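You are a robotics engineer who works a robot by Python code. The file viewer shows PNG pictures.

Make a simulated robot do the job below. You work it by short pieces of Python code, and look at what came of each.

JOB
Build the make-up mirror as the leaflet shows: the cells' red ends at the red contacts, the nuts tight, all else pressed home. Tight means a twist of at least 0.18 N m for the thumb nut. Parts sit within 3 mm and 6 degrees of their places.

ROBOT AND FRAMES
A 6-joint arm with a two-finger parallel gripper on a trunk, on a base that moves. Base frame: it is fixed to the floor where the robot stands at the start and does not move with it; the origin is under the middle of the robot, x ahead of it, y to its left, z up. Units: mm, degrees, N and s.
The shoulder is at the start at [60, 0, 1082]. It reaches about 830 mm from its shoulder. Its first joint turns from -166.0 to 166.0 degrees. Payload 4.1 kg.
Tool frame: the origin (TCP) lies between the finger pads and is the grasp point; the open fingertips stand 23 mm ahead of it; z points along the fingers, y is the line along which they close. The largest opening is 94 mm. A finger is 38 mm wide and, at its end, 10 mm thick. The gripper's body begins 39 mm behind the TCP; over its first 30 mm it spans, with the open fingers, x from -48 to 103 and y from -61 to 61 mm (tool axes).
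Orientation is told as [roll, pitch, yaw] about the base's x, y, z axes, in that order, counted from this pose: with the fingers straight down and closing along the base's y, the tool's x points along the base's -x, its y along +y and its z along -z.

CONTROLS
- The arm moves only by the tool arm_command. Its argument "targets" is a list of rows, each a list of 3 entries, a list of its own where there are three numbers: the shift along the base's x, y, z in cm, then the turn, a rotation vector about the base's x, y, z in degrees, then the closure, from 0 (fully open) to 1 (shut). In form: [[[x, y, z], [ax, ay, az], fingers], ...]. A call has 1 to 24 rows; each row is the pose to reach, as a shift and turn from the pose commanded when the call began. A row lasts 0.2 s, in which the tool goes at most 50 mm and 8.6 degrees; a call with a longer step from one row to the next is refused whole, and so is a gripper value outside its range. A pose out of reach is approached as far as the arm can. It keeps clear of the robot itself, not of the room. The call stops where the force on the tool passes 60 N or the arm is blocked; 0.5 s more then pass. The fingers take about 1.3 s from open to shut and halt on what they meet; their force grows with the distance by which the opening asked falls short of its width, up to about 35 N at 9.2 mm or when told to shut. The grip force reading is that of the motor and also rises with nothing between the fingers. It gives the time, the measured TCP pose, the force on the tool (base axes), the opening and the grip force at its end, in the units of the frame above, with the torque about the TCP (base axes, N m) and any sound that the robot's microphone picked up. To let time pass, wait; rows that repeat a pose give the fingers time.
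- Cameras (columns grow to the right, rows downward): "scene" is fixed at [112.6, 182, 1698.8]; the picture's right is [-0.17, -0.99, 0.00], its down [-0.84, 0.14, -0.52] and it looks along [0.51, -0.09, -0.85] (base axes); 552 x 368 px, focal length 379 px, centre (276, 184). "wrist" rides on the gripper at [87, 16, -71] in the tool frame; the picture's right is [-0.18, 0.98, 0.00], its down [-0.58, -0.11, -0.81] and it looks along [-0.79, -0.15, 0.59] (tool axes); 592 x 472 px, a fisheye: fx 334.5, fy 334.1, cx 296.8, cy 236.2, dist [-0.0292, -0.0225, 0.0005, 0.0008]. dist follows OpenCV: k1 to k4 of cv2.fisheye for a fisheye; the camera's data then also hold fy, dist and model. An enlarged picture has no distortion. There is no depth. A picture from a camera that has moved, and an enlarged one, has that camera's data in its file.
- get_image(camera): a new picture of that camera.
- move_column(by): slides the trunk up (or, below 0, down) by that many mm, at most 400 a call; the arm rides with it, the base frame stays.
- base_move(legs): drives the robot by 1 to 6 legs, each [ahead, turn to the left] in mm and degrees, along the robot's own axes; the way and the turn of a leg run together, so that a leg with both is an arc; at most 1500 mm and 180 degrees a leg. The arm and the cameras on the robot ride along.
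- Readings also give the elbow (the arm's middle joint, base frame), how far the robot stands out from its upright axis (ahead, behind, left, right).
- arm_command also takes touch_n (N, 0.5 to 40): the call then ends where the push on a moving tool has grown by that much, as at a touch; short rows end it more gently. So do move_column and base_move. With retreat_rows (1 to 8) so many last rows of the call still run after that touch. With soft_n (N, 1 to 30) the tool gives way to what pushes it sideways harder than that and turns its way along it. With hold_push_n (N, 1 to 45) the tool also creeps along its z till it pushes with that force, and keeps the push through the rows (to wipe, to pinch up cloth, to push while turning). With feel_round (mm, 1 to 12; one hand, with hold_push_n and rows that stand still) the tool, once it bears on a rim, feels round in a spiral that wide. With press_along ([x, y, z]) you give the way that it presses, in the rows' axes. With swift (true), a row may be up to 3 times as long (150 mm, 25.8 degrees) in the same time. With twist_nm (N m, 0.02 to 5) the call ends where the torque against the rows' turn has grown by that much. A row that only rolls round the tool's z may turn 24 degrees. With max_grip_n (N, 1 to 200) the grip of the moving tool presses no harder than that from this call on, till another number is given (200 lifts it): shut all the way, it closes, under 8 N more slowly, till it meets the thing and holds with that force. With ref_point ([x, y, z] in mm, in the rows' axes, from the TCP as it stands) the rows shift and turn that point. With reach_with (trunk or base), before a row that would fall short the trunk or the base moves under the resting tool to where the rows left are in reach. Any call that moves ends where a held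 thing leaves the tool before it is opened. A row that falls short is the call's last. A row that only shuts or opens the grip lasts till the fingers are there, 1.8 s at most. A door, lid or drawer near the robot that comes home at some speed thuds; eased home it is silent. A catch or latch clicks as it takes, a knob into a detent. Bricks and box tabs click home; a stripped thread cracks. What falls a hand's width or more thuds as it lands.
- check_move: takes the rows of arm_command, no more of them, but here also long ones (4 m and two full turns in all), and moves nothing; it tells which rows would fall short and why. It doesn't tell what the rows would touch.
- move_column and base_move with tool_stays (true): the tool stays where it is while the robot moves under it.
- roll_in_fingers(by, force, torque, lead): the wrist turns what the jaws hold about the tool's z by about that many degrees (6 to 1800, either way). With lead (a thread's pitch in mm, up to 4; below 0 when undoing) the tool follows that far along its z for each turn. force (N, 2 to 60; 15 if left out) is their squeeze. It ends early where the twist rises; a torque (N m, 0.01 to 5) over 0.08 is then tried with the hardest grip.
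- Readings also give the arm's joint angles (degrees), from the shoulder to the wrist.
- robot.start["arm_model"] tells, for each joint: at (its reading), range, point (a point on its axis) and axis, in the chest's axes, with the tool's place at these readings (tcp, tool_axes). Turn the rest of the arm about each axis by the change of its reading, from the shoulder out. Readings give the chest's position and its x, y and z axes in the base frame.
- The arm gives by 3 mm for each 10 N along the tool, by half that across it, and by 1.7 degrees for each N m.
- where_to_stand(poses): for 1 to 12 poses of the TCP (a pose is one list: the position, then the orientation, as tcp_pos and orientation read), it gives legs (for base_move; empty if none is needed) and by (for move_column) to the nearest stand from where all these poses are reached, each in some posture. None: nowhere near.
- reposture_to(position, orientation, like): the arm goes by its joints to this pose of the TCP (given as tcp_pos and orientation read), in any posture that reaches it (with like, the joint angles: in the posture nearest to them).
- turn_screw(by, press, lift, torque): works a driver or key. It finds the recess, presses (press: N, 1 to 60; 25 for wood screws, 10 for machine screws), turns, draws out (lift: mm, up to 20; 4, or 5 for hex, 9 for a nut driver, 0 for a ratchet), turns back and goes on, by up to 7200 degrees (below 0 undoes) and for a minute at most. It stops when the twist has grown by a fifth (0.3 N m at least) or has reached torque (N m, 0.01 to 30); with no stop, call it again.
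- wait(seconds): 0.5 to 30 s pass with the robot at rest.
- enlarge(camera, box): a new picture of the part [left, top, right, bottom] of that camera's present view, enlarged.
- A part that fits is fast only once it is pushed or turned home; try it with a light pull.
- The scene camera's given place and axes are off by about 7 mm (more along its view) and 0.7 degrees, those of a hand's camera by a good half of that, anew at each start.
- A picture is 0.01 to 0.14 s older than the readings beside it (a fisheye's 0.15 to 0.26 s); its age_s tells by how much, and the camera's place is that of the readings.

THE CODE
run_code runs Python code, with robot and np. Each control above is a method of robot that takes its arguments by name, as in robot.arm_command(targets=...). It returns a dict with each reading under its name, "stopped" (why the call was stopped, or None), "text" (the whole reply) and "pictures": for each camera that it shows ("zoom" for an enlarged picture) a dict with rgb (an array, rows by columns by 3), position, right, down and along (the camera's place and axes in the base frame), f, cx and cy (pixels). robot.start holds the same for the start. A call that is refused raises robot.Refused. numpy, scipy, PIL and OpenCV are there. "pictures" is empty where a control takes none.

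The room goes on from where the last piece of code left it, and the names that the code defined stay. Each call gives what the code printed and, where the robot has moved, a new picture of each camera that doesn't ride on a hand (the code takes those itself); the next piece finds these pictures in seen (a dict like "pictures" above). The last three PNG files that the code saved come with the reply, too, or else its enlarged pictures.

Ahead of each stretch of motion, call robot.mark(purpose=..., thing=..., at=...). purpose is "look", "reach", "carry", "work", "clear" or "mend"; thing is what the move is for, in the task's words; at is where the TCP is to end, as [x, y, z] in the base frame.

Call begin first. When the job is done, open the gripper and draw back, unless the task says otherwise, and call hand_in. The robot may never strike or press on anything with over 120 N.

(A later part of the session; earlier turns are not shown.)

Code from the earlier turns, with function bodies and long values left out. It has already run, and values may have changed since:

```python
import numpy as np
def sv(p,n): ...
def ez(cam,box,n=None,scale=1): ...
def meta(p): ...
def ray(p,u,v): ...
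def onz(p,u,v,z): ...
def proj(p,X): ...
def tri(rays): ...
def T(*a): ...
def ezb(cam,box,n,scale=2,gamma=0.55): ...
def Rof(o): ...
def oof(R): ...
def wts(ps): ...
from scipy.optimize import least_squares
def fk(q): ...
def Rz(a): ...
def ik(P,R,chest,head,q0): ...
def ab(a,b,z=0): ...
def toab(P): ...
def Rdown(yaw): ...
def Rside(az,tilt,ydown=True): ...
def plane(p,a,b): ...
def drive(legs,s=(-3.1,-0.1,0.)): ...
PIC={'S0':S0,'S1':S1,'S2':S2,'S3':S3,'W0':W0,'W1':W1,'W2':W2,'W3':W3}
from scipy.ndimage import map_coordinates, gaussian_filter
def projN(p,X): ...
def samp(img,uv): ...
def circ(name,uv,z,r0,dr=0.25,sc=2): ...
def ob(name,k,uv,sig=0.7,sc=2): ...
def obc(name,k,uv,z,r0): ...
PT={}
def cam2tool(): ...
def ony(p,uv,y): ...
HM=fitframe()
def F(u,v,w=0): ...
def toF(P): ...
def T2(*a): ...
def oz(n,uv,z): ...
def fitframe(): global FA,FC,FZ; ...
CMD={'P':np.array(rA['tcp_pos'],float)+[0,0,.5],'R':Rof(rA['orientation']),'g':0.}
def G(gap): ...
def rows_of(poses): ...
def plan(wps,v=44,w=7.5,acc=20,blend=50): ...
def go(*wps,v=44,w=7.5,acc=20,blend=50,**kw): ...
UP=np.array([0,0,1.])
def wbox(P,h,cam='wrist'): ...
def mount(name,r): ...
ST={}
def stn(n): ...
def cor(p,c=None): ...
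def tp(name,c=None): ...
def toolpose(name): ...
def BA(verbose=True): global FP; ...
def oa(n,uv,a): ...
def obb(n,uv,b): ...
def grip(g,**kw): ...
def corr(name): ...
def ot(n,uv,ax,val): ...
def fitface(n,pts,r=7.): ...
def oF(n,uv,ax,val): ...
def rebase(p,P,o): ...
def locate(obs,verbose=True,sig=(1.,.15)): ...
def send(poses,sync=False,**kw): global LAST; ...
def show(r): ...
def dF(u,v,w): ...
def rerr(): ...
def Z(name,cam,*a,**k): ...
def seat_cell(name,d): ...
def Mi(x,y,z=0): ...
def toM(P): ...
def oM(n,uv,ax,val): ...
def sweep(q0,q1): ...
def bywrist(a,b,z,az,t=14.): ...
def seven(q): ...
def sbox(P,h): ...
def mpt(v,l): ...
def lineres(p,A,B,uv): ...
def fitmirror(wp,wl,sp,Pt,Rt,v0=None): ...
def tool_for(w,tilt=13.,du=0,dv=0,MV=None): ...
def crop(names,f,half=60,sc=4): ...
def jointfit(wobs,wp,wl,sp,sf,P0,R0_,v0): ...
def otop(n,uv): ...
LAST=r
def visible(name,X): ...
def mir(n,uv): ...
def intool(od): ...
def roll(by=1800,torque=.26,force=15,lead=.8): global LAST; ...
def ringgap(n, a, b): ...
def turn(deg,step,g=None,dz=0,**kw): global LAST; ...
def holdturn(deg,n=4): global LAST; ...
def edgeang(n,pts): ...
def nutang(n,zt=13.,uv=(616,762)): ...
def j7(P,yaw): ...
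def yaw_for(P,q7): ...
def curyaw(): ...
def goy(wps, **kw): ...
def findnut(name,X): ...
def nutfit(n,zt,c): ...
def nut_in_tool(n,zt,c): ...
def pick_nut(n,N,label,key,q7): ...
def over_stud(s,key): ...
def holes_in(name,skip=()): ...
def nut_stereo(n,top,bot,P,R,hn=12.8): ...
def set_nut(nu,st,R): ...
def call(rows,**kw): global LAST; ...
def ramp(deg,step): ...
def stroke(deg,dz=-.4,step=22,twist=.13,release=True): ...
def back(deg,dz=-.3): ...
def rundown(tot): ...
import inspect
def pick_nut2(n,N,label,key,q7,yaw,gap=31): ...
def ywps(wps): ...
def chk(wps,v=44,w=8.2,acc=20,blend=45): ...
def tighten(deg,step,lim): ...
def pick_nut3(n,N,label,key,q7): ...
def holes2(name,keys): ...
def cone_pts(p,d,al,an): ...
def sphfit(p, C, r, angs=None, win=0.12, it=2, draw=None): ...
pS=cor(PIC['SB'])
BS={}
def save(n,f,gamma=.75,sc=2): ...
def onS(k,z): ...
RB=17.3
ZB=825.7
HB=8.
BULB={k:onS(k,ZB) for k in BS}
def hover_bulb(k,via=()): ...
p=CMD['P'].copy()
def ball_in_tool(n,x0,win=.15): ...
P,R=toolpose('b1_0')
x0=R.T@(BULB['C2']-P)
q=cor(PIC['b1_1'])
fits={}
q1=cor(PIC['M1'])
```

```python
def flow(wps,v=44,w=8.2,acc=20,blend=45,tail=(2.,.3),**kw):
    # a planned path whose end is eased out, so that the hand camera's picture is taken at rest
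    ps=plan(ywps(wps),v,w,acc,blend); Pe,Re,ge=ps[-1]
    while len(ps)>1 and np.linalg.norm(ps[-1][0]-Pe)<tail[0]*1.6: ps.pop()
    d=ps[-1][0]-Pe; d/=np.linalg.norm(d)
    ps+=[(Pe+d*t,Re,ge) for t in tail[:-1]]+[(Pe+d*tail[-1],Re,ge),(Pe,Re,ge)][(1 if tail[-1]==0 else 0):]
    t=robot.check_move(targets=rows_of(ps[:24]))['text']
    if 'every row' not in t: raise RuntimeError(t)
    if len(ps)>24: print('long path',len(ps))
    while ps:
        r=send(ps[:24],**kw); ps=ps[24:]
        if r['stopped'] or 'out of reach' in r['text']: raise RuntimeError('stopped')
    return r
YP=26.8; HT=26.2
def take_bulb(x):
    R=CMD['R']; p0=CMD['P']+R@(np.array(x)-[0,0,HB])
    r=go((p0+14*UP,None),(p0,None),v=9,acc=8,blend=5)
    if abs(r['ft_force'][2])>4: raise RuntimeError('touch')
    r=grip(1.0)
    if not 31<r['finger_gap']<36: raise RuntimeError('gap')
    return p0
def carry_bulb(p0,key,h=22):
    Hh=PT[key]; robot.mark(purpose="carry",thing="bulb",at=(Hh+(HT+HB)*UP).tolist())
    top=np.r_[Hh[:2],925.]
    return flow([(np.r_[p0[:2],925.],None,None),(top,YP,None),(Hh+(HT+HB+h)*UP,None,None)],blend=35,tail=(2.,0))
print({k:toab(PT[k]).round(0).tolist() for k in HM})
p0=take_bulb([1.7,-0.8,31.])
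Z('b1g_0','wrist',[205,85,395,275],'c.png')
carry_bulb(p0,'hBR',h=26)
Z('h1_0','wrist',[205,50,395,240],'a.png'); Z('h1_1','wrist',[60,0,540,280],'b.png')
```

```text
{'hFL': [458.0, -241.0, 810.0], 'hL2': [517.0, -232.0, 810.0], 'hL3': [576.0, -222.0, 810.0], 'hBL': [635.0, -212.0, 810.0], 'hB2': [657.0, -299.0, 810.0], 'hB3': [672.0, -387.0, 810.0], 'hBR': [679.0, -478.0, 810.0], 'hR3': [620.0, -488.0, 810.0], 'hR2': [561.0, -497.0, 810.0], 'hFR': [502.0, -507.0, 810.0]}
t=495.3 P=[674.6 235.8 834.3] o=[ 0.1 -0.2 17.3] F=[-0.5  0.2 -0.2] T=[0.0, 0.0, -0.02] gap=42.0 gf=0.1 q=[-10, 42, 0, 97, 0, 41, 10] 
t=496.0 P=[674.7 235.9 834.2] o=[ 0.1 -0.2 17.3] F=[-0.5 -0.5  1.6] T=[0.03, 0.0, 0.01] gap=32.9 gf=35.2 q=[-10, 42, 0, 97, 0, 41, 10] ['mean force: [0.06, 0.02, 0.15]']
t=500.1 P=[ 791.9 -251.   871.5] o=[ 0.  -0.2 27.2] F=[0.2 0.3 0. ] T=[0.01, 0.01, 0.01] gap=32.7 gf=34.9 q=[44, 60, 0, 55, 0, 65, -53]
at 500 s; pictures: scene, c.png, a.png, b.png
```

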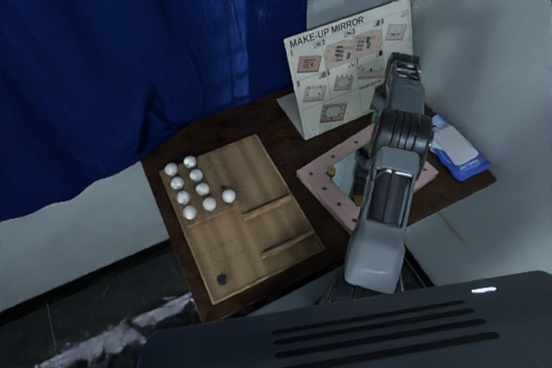

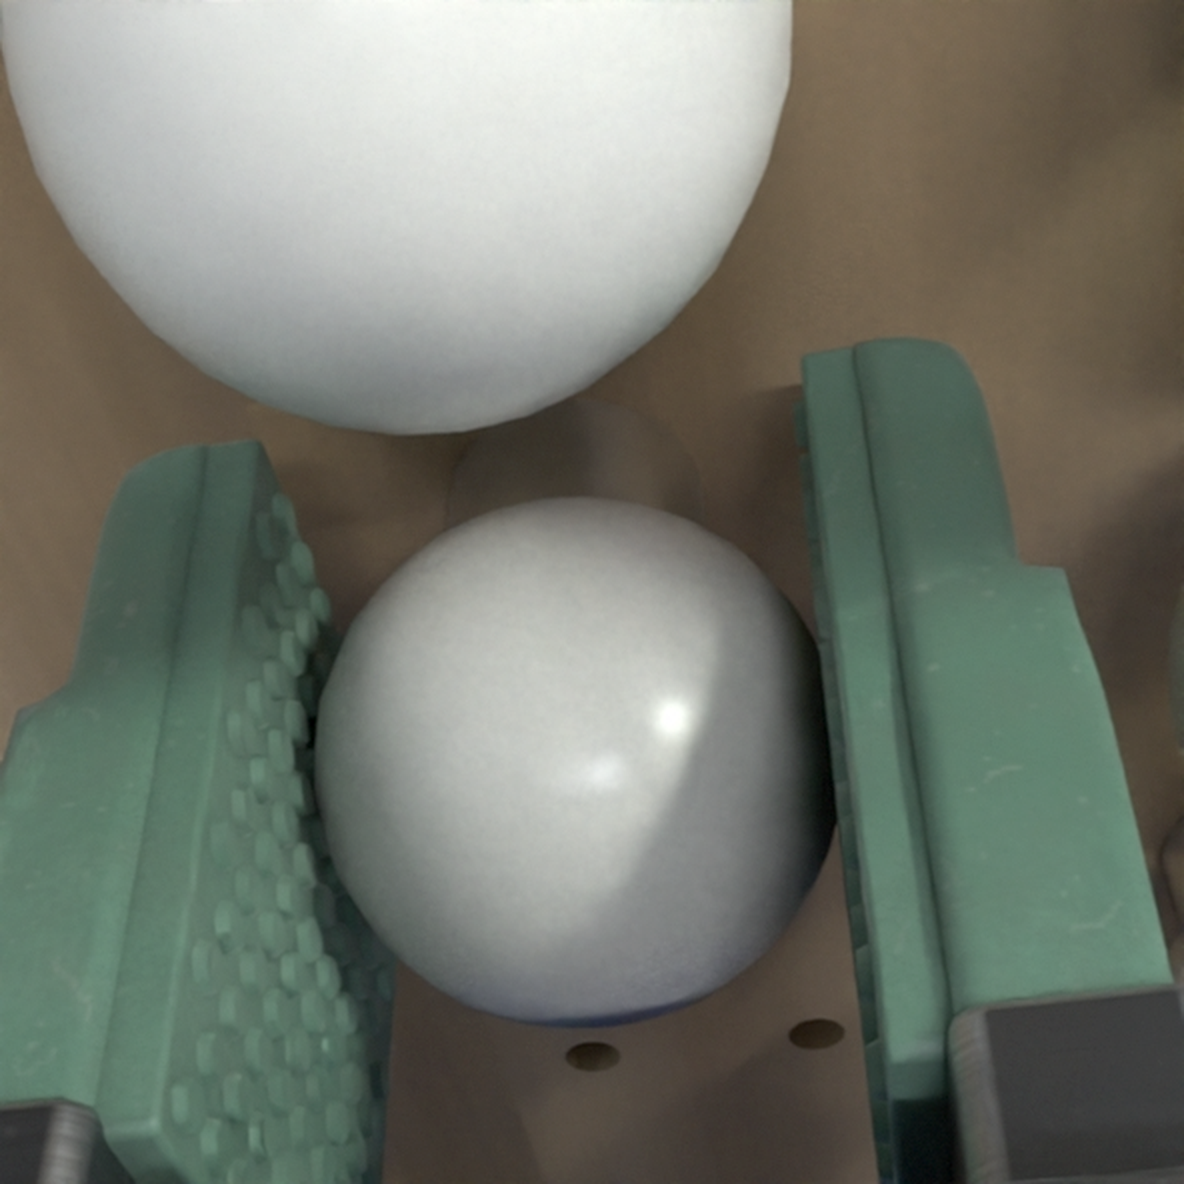

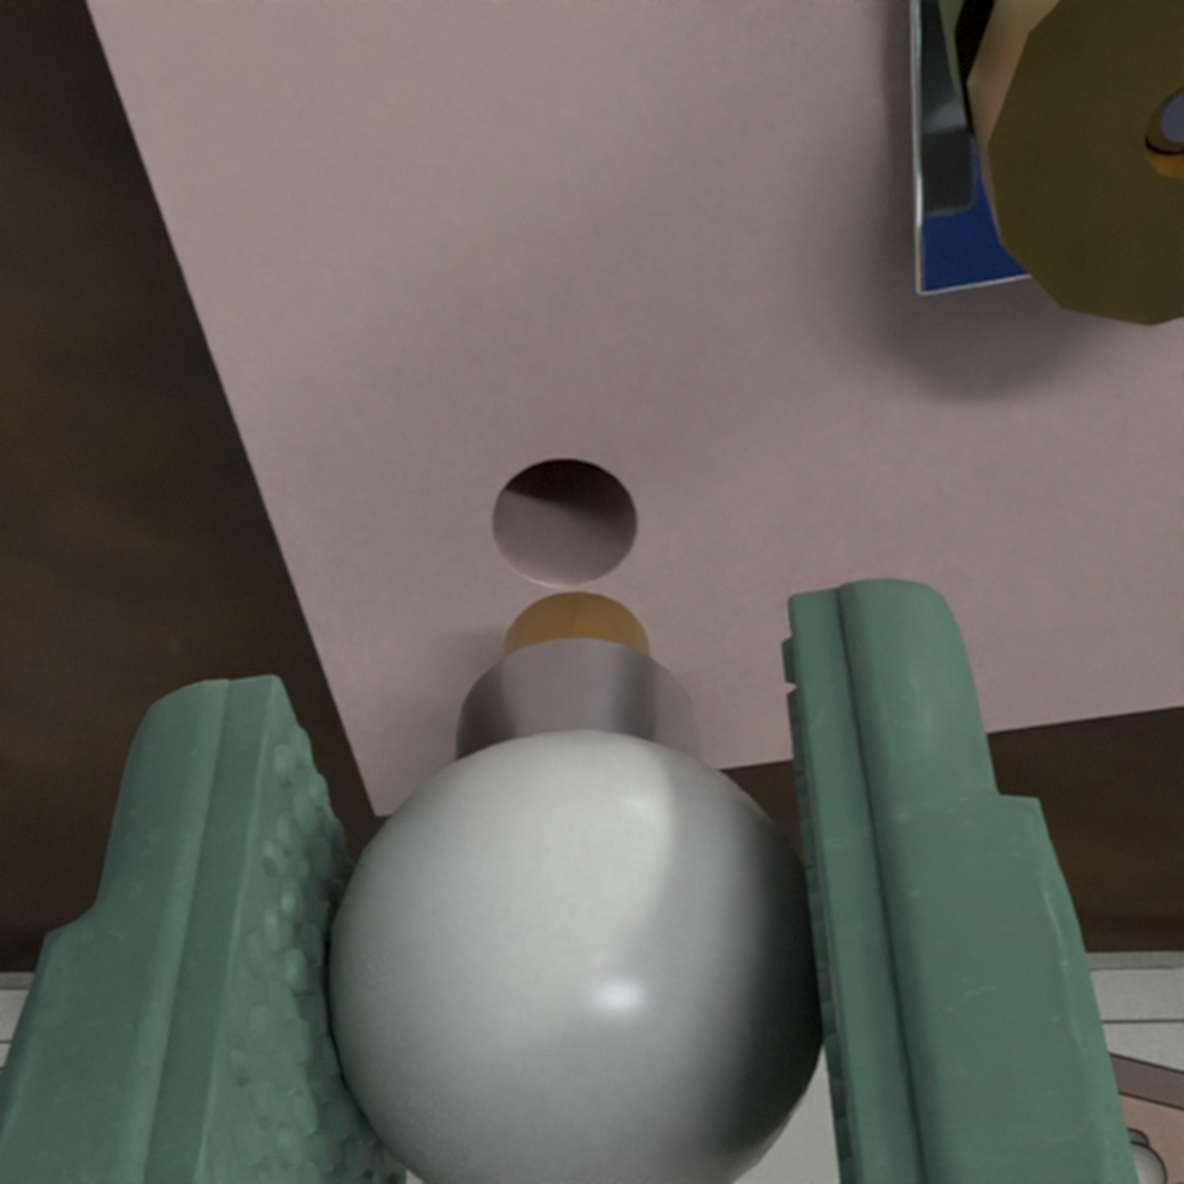

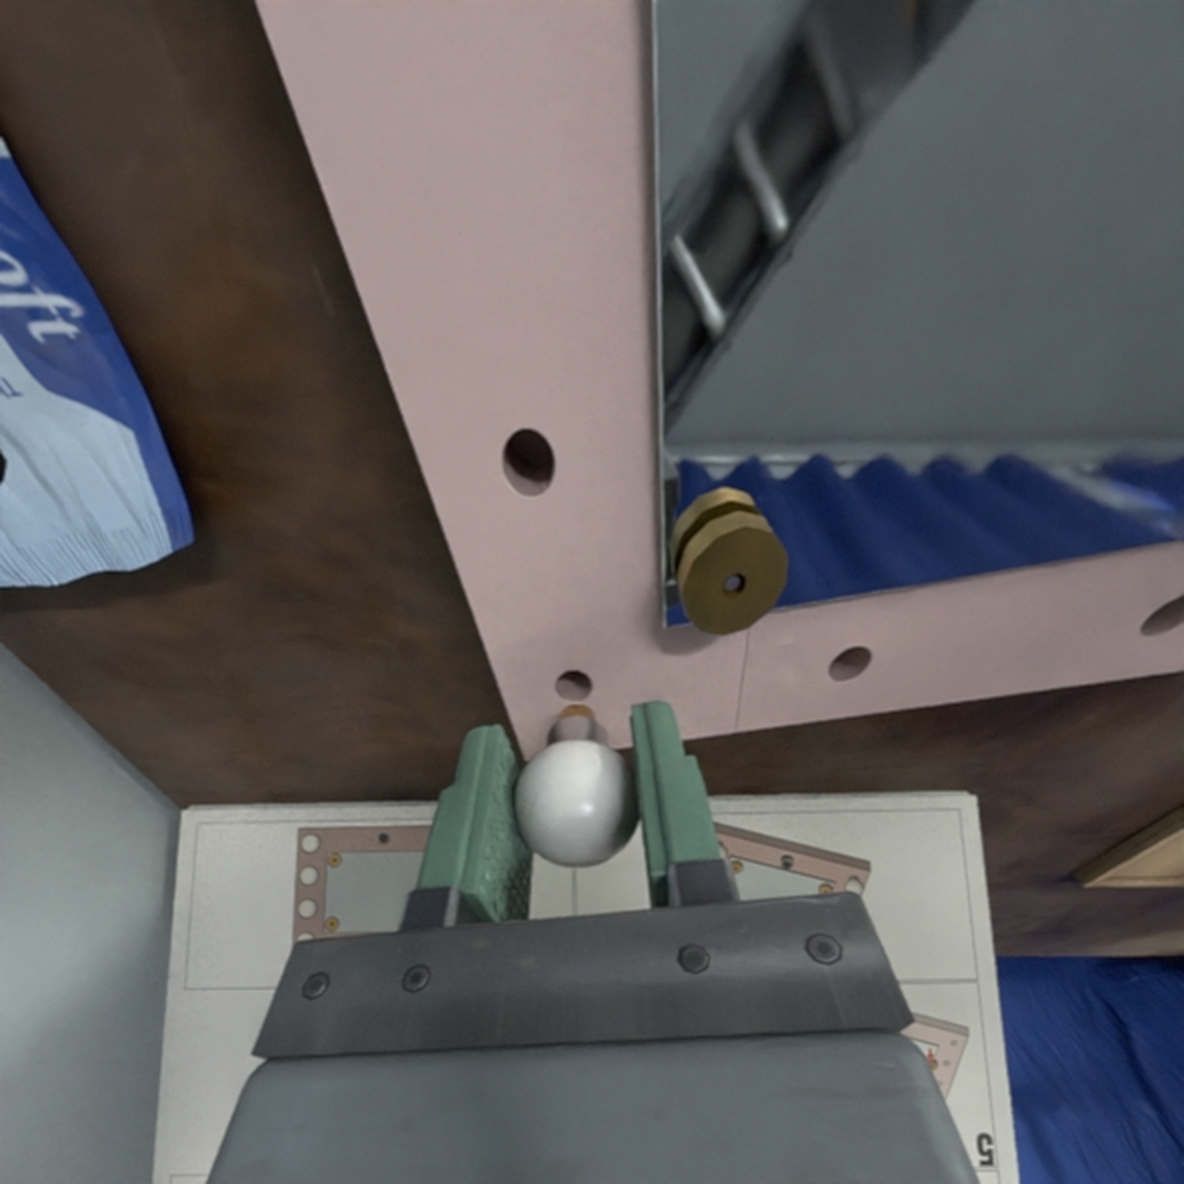

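```python
Z('h1_2','wrist',[255,105,335,185],'a.png'); Z('h1_3','wrist',[225,135,365,275])
def arcfit(n,c,r,angs,win=1.2,it=2,fixr=False):
    # a level circle in the tool frame, fitted to the edge along the given angles
    t=tp(n); g=[gaussian_filter(t['rgb'][...,i].astype(float),.8) for i in range(3)]; c=np.array(c,float); r0=r
    for k in range(it):
        E=[]; rs=r+np.linspace(-win,win,61)
        for a in np.radians(angs):
            e=np.array([np.cos(a),np.sin(a),0]); uv=projN(t,c+rs[:,None]*e)
            gr=np.sqrt(sum(np.gradient(samp(x,uv))**2 for x in g)); i=gr.argmax()
            if i<2 or i>58: continue
            w=np.clip(gr-.6*gr[i],0,None); w[np.abs(np.arange(61)-i)>12]=0; E.append((c+e*(rs@w/w.sum()))[:2])
        E=np.array(E)
        s=least_squares(lambda v:np.r_[np.linalg.norm(E-v[:2],axis=1)-v[2],(v[2]-r0)*(30 if fixr else 0)],[c[0],c[1],r],loss='soft_l1' if fixr else 'cauchy',f_scale=.06 if not fixr else .05)
        c[:2]=s.x[:2]; r=s.x[2]; win=max(win*.5,.5)
    inl=np.abs(s.fun[:-1])<.15
    return c,round(r,2),int(inl.sum())
for n in ['b1g_0','h1_3']: print(n,ball_in_tool(n,np.array([0,0,8.5])))
C=ball_in_tool('h1_3',np.array([0,0,8.5]))[0]
AN=np.arange(-60,81,3.)
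for n in ['b1g_0','h1_0','h1_2']:
    for h in (26.2,):
        print(n,'neck',h,arcfit(n,C+[0,0,h],9.5,AN,win=2,it=3))
for h in (34,36,38,40): print('peg',h,arcfit('h1_2',ot('h1_0',(577,655),2,C[2]+h),6,np.arange(-50,71,3.),win=1.5,it=3))
obs=holes2('h1_1',['hR3','hB3'])+holes2('h1_0',['hBR']); P,R=locate(obs,sig=(1.2,.12)); print('hole in tool',(R.T@(PT['hBR']-P)).round(2).tolist(),P,CMD['P'],oof(R))
ho=R.T@(PT['hBR']-P); print(arcfit('h1_2',ho,6.1,np.arange(0,360,4.)))
```

```text
b1g_0 (array([-0.4, -0.2,  8.9]), array([ 0. , -0.1,  8.5]), 72, 0.08)
h1_3 (array([-0.2, -0.2,  8.6]), array([-0. , -0.1,  8.5]), 83, 0.08)
b1g_0 neck 26.2 (array([-0.3, -0.1, 34.8]), np.float64(9.32), 25)
h1_0 neck 26.2 (array([-0.3, -0.1, 34.8]), np.float64(9.38), 45)
h1_2 neck 26.2 (array([-0.4, -0.2, 34.8]), np.float64(9.46), 47)
peg 34 (array([ 1.7,  0.2, 42.6]), np.float64(5.82), 41)
peg 36 (array([ 0.1, -0.1, 44.6]), np.float64(5.92), 41)
peg 38 (array([-1.4, -0.4, 46.6]), np.float64(6.02), 41)
peg 40 (array([-2.9, -0.6, 48.6]), np.float64(6.12), 41)
hR3 6.09 [0.6 0.6] | hB3 6.14 [-1.1  0.6] | hBR 6.21 [ 0.9 -0.3] | st [-0.16, 0.24, -0.63, -0.0, 0.01, -0.02] res [-0.1, -0.0, 0.7, -0.5, -0.1, 0.2]
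hole in tool [0.78, -0.93, 61.63] [ 790.8 -253.   872. ] [ 790.6 -254.1  870.6] [ 0.  -0.1 27.2]
(array([ 0.8, -1. , 61.6]), np.float64(6.28), 85)
at 500 s; pictures: a.png
```

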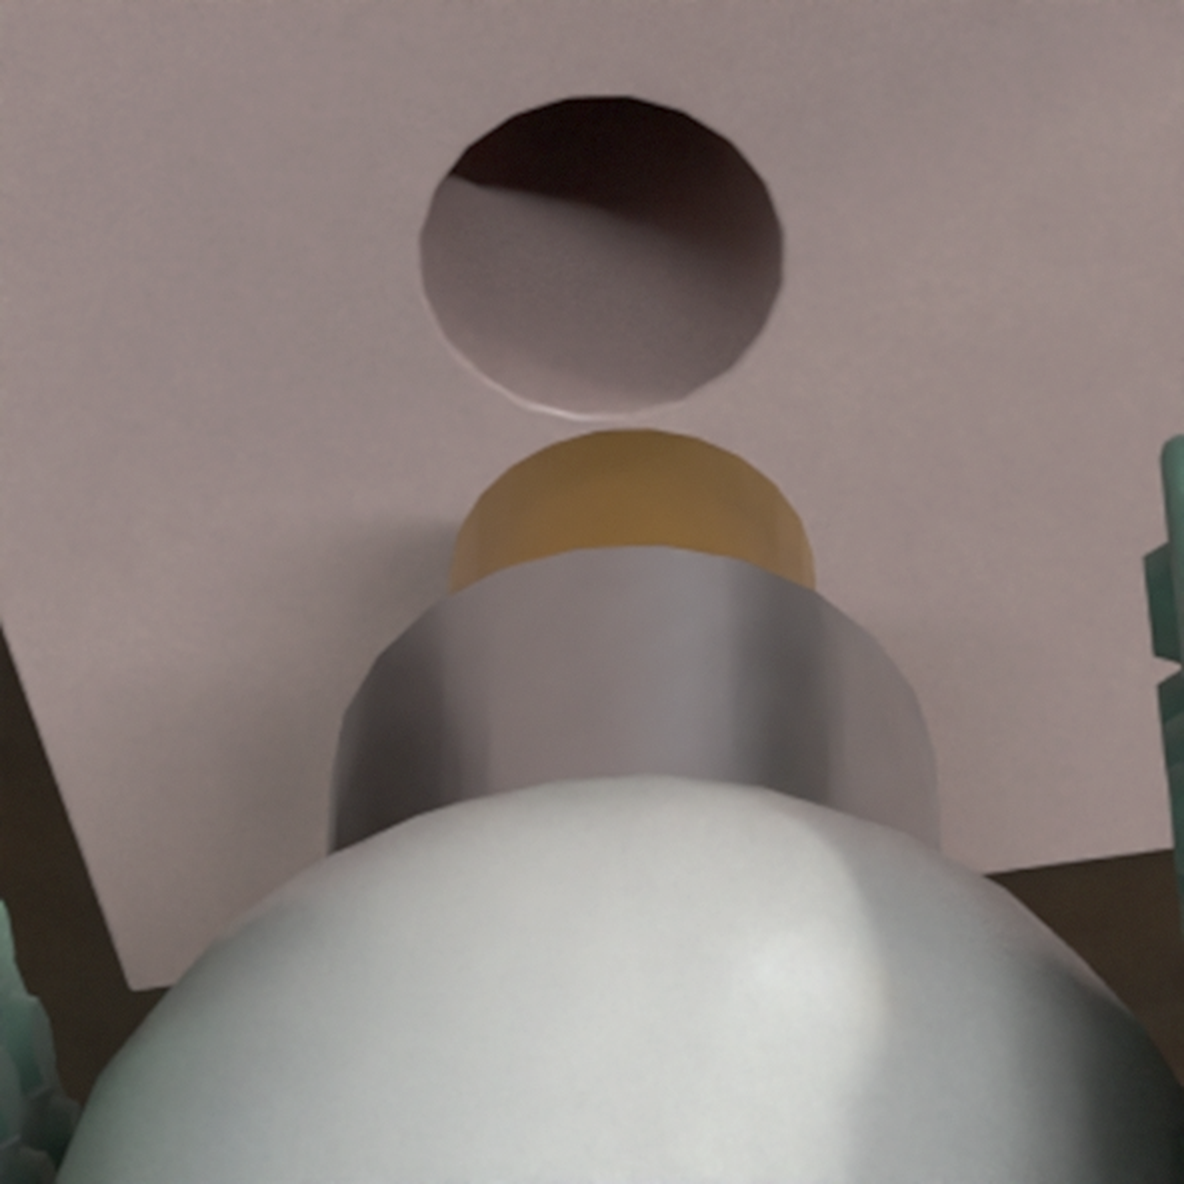

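```python
HP=36.6
peg=np.array([-0.35,-0.2,8.6+HP]); d=ho-peg
tgt=CMD['P']+R@np.array([d[0],d[1],0]); tgt[2]=FZ+peg[2]+4
send([(CMD['P']+(tgt-CMD['P'])*np.array([a,a,b]),CMD['R'],1.) for a,b in [(.5,.3),(.9,.7),(1,.93),(1,1)]])
Z('h1b_2','wrist',[255,105,335,185],'a.png'); Z('h1b_1','wrist',[60,0,540,280])
obs=holes2('h1b_1',['hR3','hB3']); P,R=locate(obs,sig=(1.2,.12)); ho=R.T@(PT['hBR']-P); print('hole in tool',ho.round(2).tolist(),P,CMD['P'])
print(arcfit('h1b_2',ho,6.27,np.arange(-50,71,3.),win=.9,fixr=True))
```

```text
t=501.1 P=[ 789.9 -253.2  860. ] o=[ 0.1 -0.2 27.1] F=[-0.6  0.3  0.4] T=[-0.02, -0.01, -0.02] gap=32.7 gf=35.1 q=[44, 61, 0, 55, 0, 64, -53] 
hR3 6.1 [ 0.6 -0.3] | hB3 6.12 [-1.7  0.1] | st [0.04, 0.38, -0.56, -0.0, 0.03, -0.02] res [-0.6, 0.4, 0.9, -0.3]
hole in tool [0.01, 0.0, 50.39] [ 790.5 -254.3  860.8] [ 789.9 -255.3  859.6]
(array([ 0.4,  0.2, 50.4]), np.float64(6.27), 41)
at 501 s; pictures: scene, a.png
```

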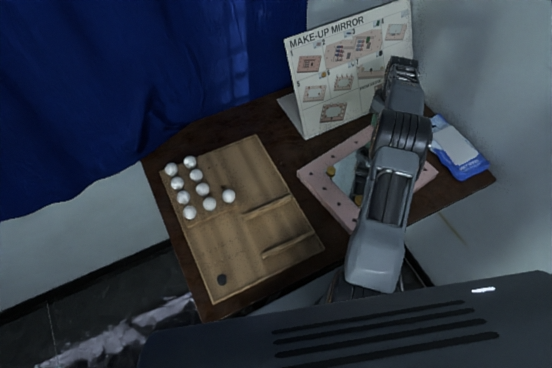

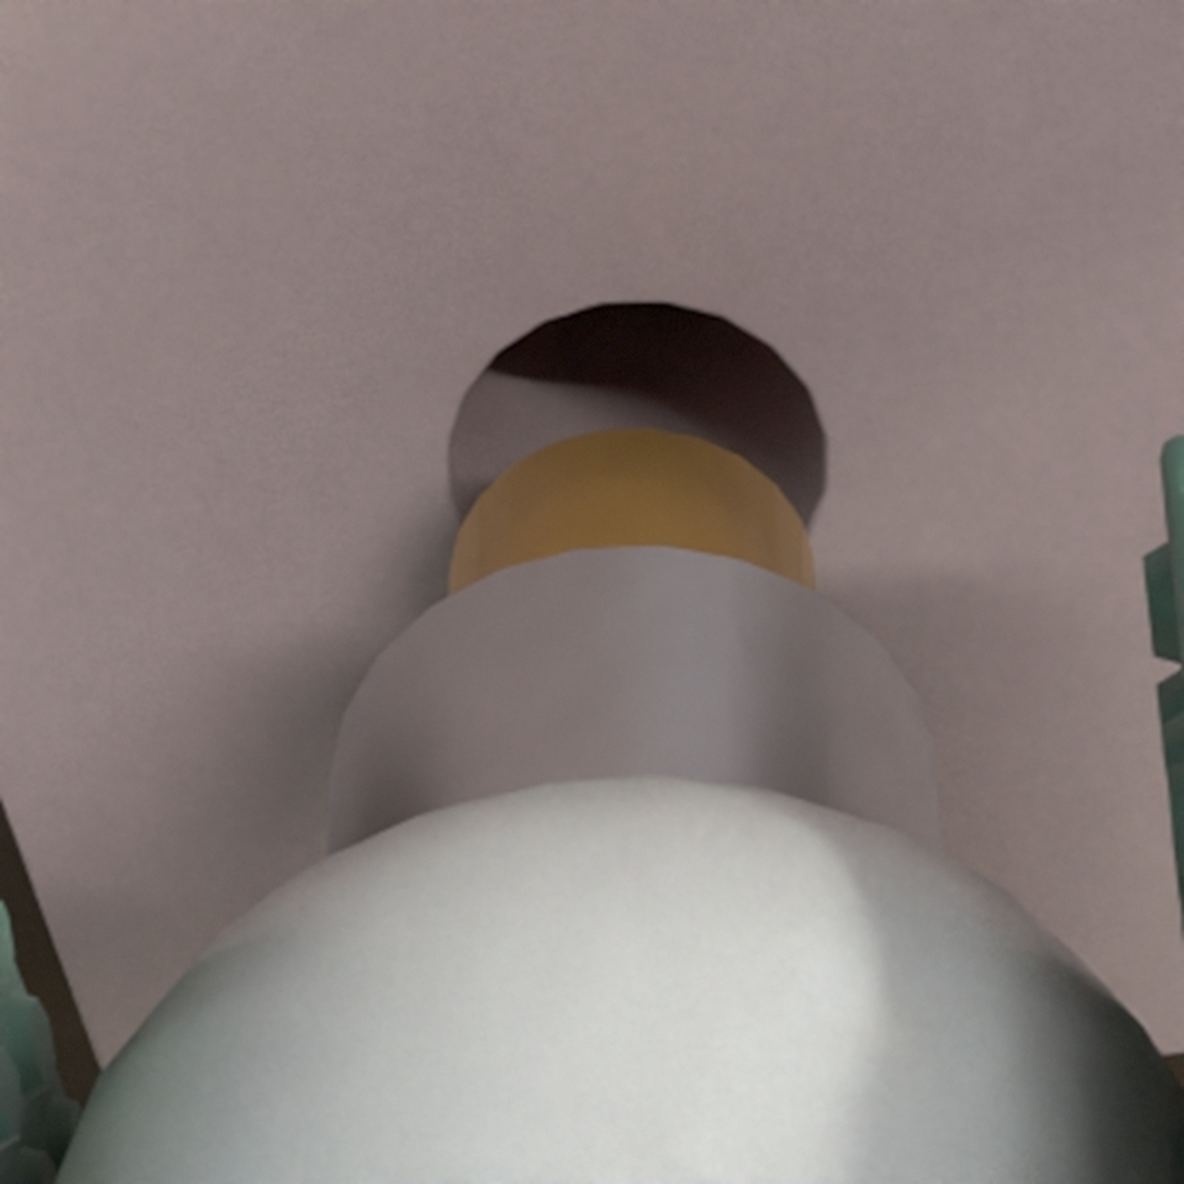

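```python
p1=CMD['P']+R@np.array([.5,.3,0]); zs=FZ+8.6+HT
r=go((p1-1.5*UP,None),(np.r_[p1[:2],zs-4],None),v=2.5,acc=3,blend=.5,touch_n=5); print('above seat by',CMD['P'][2]-zs)
Z('h1c_2','wrist',[235,105,355,225],'a.png')
```

```text
t=503.1 P=[ 791.3 -253.6  850.5] o=[ 0.  -0.2 27.1] F=[-0.4  0.4 -1. ] T=[-0.01, 0.02, -0.01] gap=32.7 gf=35.1 q=[44, 62, 0, 55, 0, 63, -53] ["stopped in row 7: the force on the tool changed by as much as was asked; the commanded pose now lies on the row's line, as far along as the tool got"]
above seat by 5.303381450430152
at 503 s; pictures: scene, a.png
```

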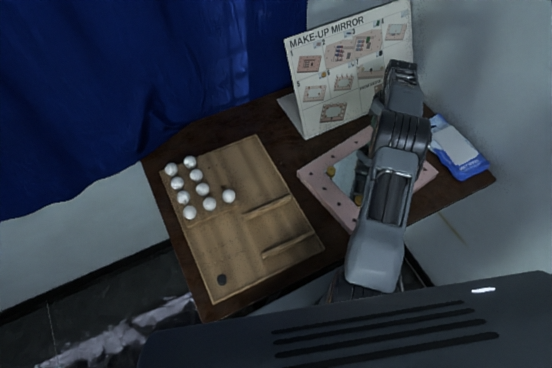

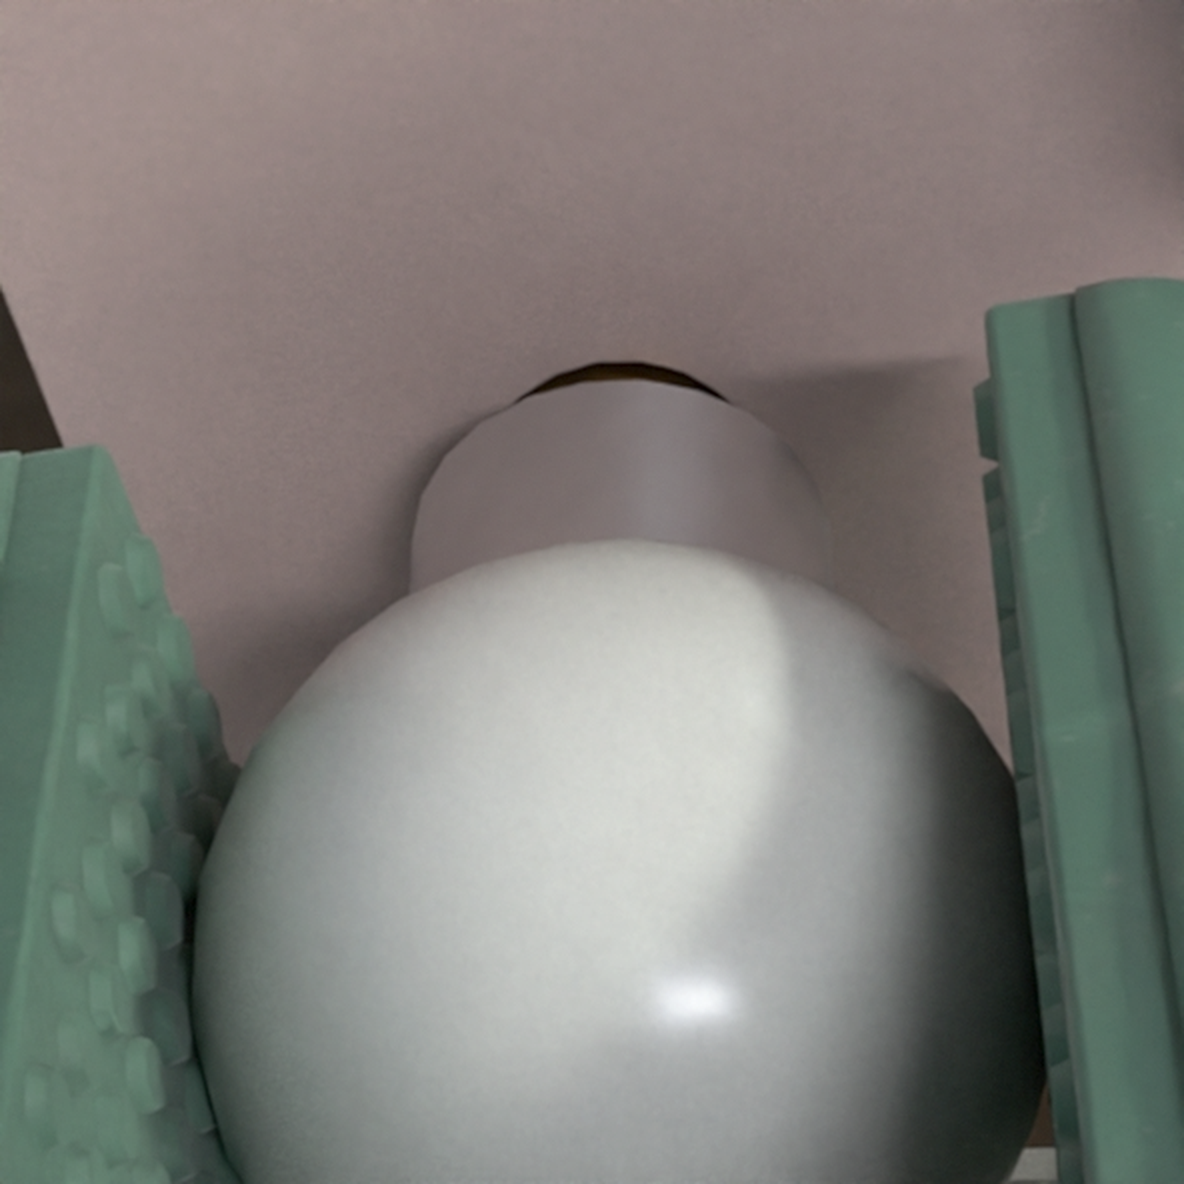

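```python
robot.mark(purpose="work",thing="bulb",at=np.r_[CMD['P'][:2],zs].tolist())
r=go((np.r_[CMD['P'][:2],zs-9],None),v=2.5,acc=3,touch_n=22); print('above seat by',CMD['P'][2]-zs)
Z('h1d_2','wrist',[225,105,365,275],'a.png'); Z('h1d_1','wrist',[60,0,540,280])
C=ball_in_tool('h1d_2',np.array([0,0,8.5])); print(C)
obs=holes2('h1d_1',['hB3']); P,R=locate(obs,sig=(1.2,.12)); print('ball centre',toF(P+R@C[0]).round(2))
```

```text
t=504.6 P=[ 789.8 -253.7  844.6] o=[-0.1 -0.3 27.1] F=[-2.6  1.9 15.4] T=[0.06, 0.05, 0.0] gap=32.7 gf=35.1 q=[44, 63, 0, 55, 0, 62, -53] ['heard: snap']
above seat by -9.0
(array([-0.4, -0.2,  8.8]), array([-0.1, -0.1,  8.5]), 78, 0.1)
hB3 5.9 [-3.4 -3.1] | st [1.16, 1.36, -0.42, -0.03, 0.03, 0.03] res [0.7, 0.8]
ball centre [134.4  89.7  24.9]
at 505 s; pictures: scene, a.png
```

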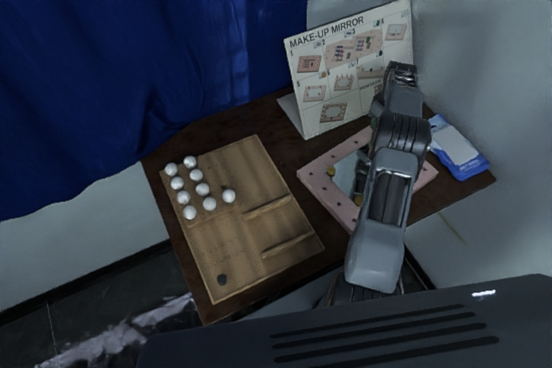

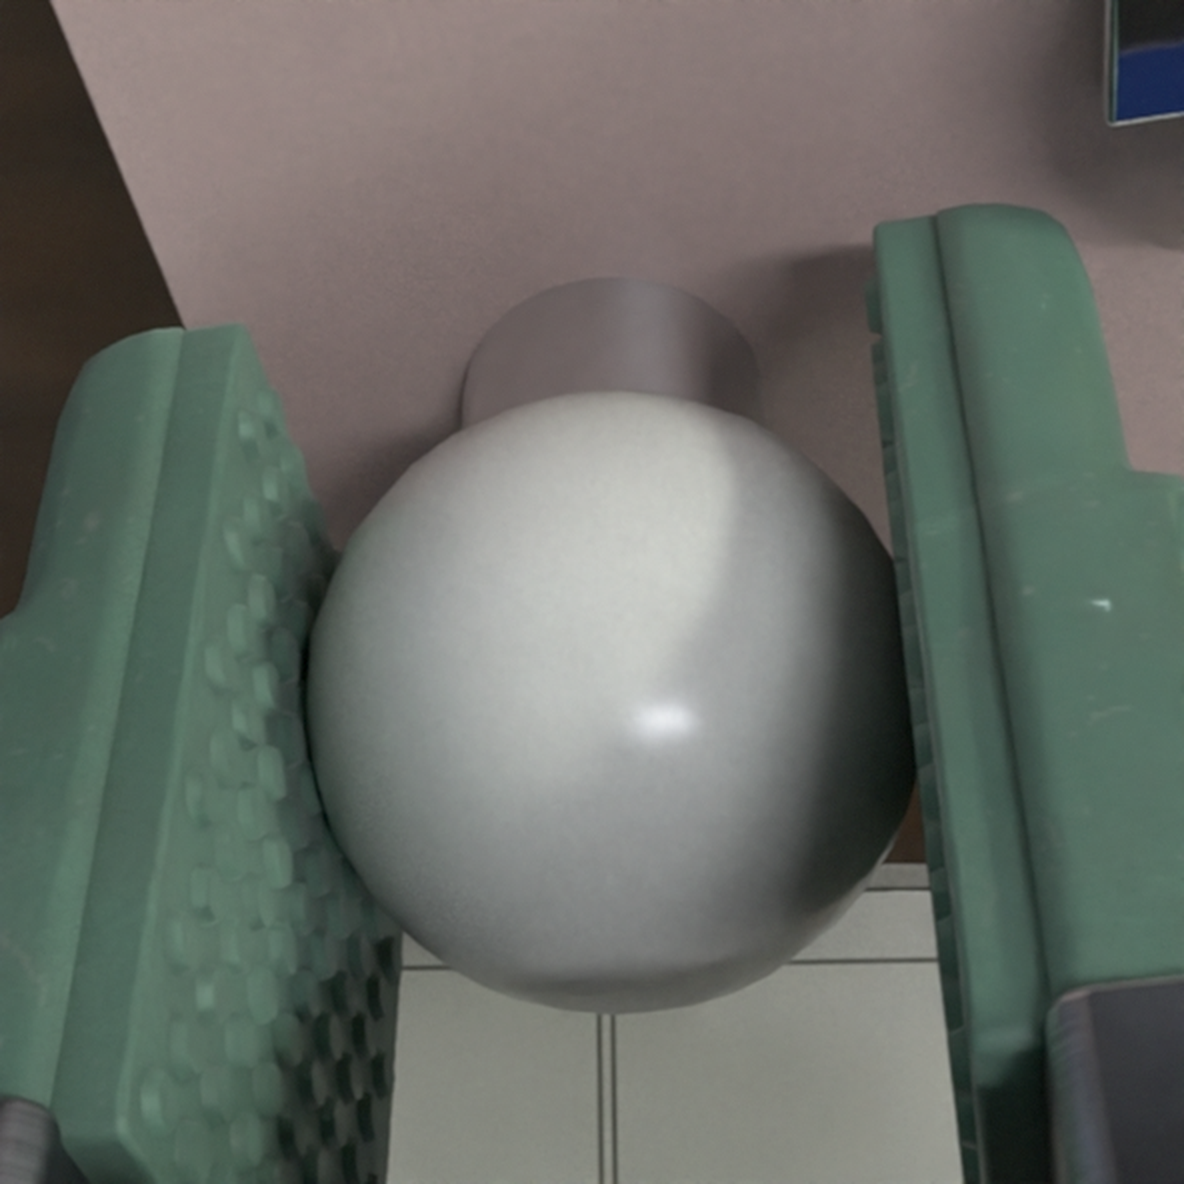

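```python
def leave_and_hover(k,zs,tgt=None,yaw=16.9,gap=42,via=(),hz=31,thing="bulb"):
    Ps=np.r_[CMD['P'][:2],zs-.5]
    robot.mark(purpose="clear",thing="bulb",at=(Ps+55*UP).tolist())
    send([(Ps,CMD['R'],1.),(Ps,CMD['R'],G(42))])
    B=BULB[k] if tgt is None else tgt; robot.mark(purpose="reach",thing=thing,at=(B+HB*UP).tolist())
    return flow([(np.r_[Ps[:2],903.],None,None)]+list(via)+[(np.r_[B[:2],900.],yaw,G(gap)),(B+hz*UP,None,None)],blend=30,tail=(2.,0))
def see_bulb(k,s,f=None):
    Z(s+'_0','wrist',[205,85,395,275],f); P,R=toolpose(s+'_0'); x0=R.T@(BULB[k]-P); a,b,m,e=ball_in_tool(s+'_0',x0+[0,0,1],win=.2)
    print(k,'pred',x0.round(1),'by size',a.round(1),m,e)
    if m<45 or np.hypot(*(a-x0)[:2])>3 or abs(a[2]-x0[2])>5: raise RuntimeError('bulb fit')
    return np.array([.7*a[0]+.3*x0[0],a[1],CMD['P'][2]-ZB])
def see_peg(s,key,others,f=None):
    Z(s+'_2','wrist',[255,100,335,180],f); Z(s+'_1','wrist',[60,0,540,280]); Z(s+'_3','wrist',[225,135,365,275]); Z(s+'_0','wrist',[205,50,395,240])
    C,_,m,e=ball_in_tool(s+'_3',np.array([0,0,8.5])); print('ball',C.round(2).tolist(),m,e)
    nk=arcfit(s+'_2',C+[0,0,HT],9.46,np.arange(-60,81,3.),win=1.5,it=3,fixr=True); pg=arcfit(s+'_2',C+[0,0,HP],5.95,np.arange(-50,71,3.),win=1.5,it=3,fixr=True)
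    print('neck',nk[0].round(2).tolist(),nk[2],'peg',pg[0].round(2).tolist(),pg[2])
    obs=holes2(s+'_1',others)+holes2(s+'_0',[key]); P,R=locate(obs,sig=(1.2,.12)); ho=R.T@(PT[key]-P)
    h2=arcfit(s+'_2',ho,6.27,np.arange(0,360,4.)); print('hole',ho.round(2).tolist(),h2[0].round(2).tolist(),h2[1:],'height over cmd',round(P[2]-CMD['P'][2],2))
    return C,pg[0],ho,R
leave_and_hover('C1',zs)
x=see_bulb('C1','b2','c.png')
p0=take_bulb(x)
carry_bulb(p0,'hR3',h=26)
C,peg,ho,R=see_peg('h2','hR3',['hR2'],'a.png'); save('h2_1','b.png')
```

```text
t=505.5 P=[ 789.9 -253.8  844.6] o=[ 0.  -0.3 27.1] F=[-0.4  0.3  0.5] T=[0.01, 0.01, 0.03] gap=41.9 gf=0.0 q=[44, 62, 0, 55, 0, 62, -53] 
t=509.2 P=[627.2 222.7 858. ] o=[ 0.   0.  17.5] F=[-0.4  0.9 -0.3] T=[0.01, 0.0, 0.01] gap=41.9 gf=0.0 q=[-11, 33, 0, 108, 0, 38, 11] 
C1 pred [ 0.5 -1.  31.8] by size [ 1.7 -1.1 32.5] 90 0.07
t=510.4 P=[628.  221.6 833.8] o=[ 0.1 -0.1 17.6] F=[ 0.5  0.1 -1.2] T=[0.02, -0.01, -0.02] gap=41.9 gf=0.0 q=[-11, 36, 0, 109, 0, 35, 11] 
t=511.6 P=[628.  221.8 834.3] o=[ 0.1 -0.1 17.5] F=[-0.3 -1.1  0.7] T=[0.01, 0.01, -0.01] gap=32.6 gf=35.4 q=[-11, 36, 0, 109, 0, 35, 11] ['mean force: [0.26, -0.02, 0.07]']
t=515.6 P=[ 736.9 -279.9  869.9] o=[ 0.1  0.  27.1] F=[-0.5 -0.6 -0.1] T=[-0.02, -0.01, -0.01] gap=32.6 gf=34.9 q=[48, 53, 0, 69, 0, 58, -58] 
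ball [0.11, -0.16, 8.72] 84 0.08
neck [-0.11, -0.21, 34.92] 46 peg [-0.06, -0.22, 45.32] 41
hR2 6.13 [ 0.7 -2.1] | hR3 6.19 [ 1.1 -5.4] | st [-0.2, 0.77, 0.17, -0.02, 0.0, -0.01] res [-0.3, -0.0, 0.1, 0.1]
hole [1.39, -0.24, 60.27] [1.44, -0.31, 60.27] (np.float64(6.26), 82) height over cmd 0.07
at 516 s; pictures: scene, c.png, a.png, b.png
```

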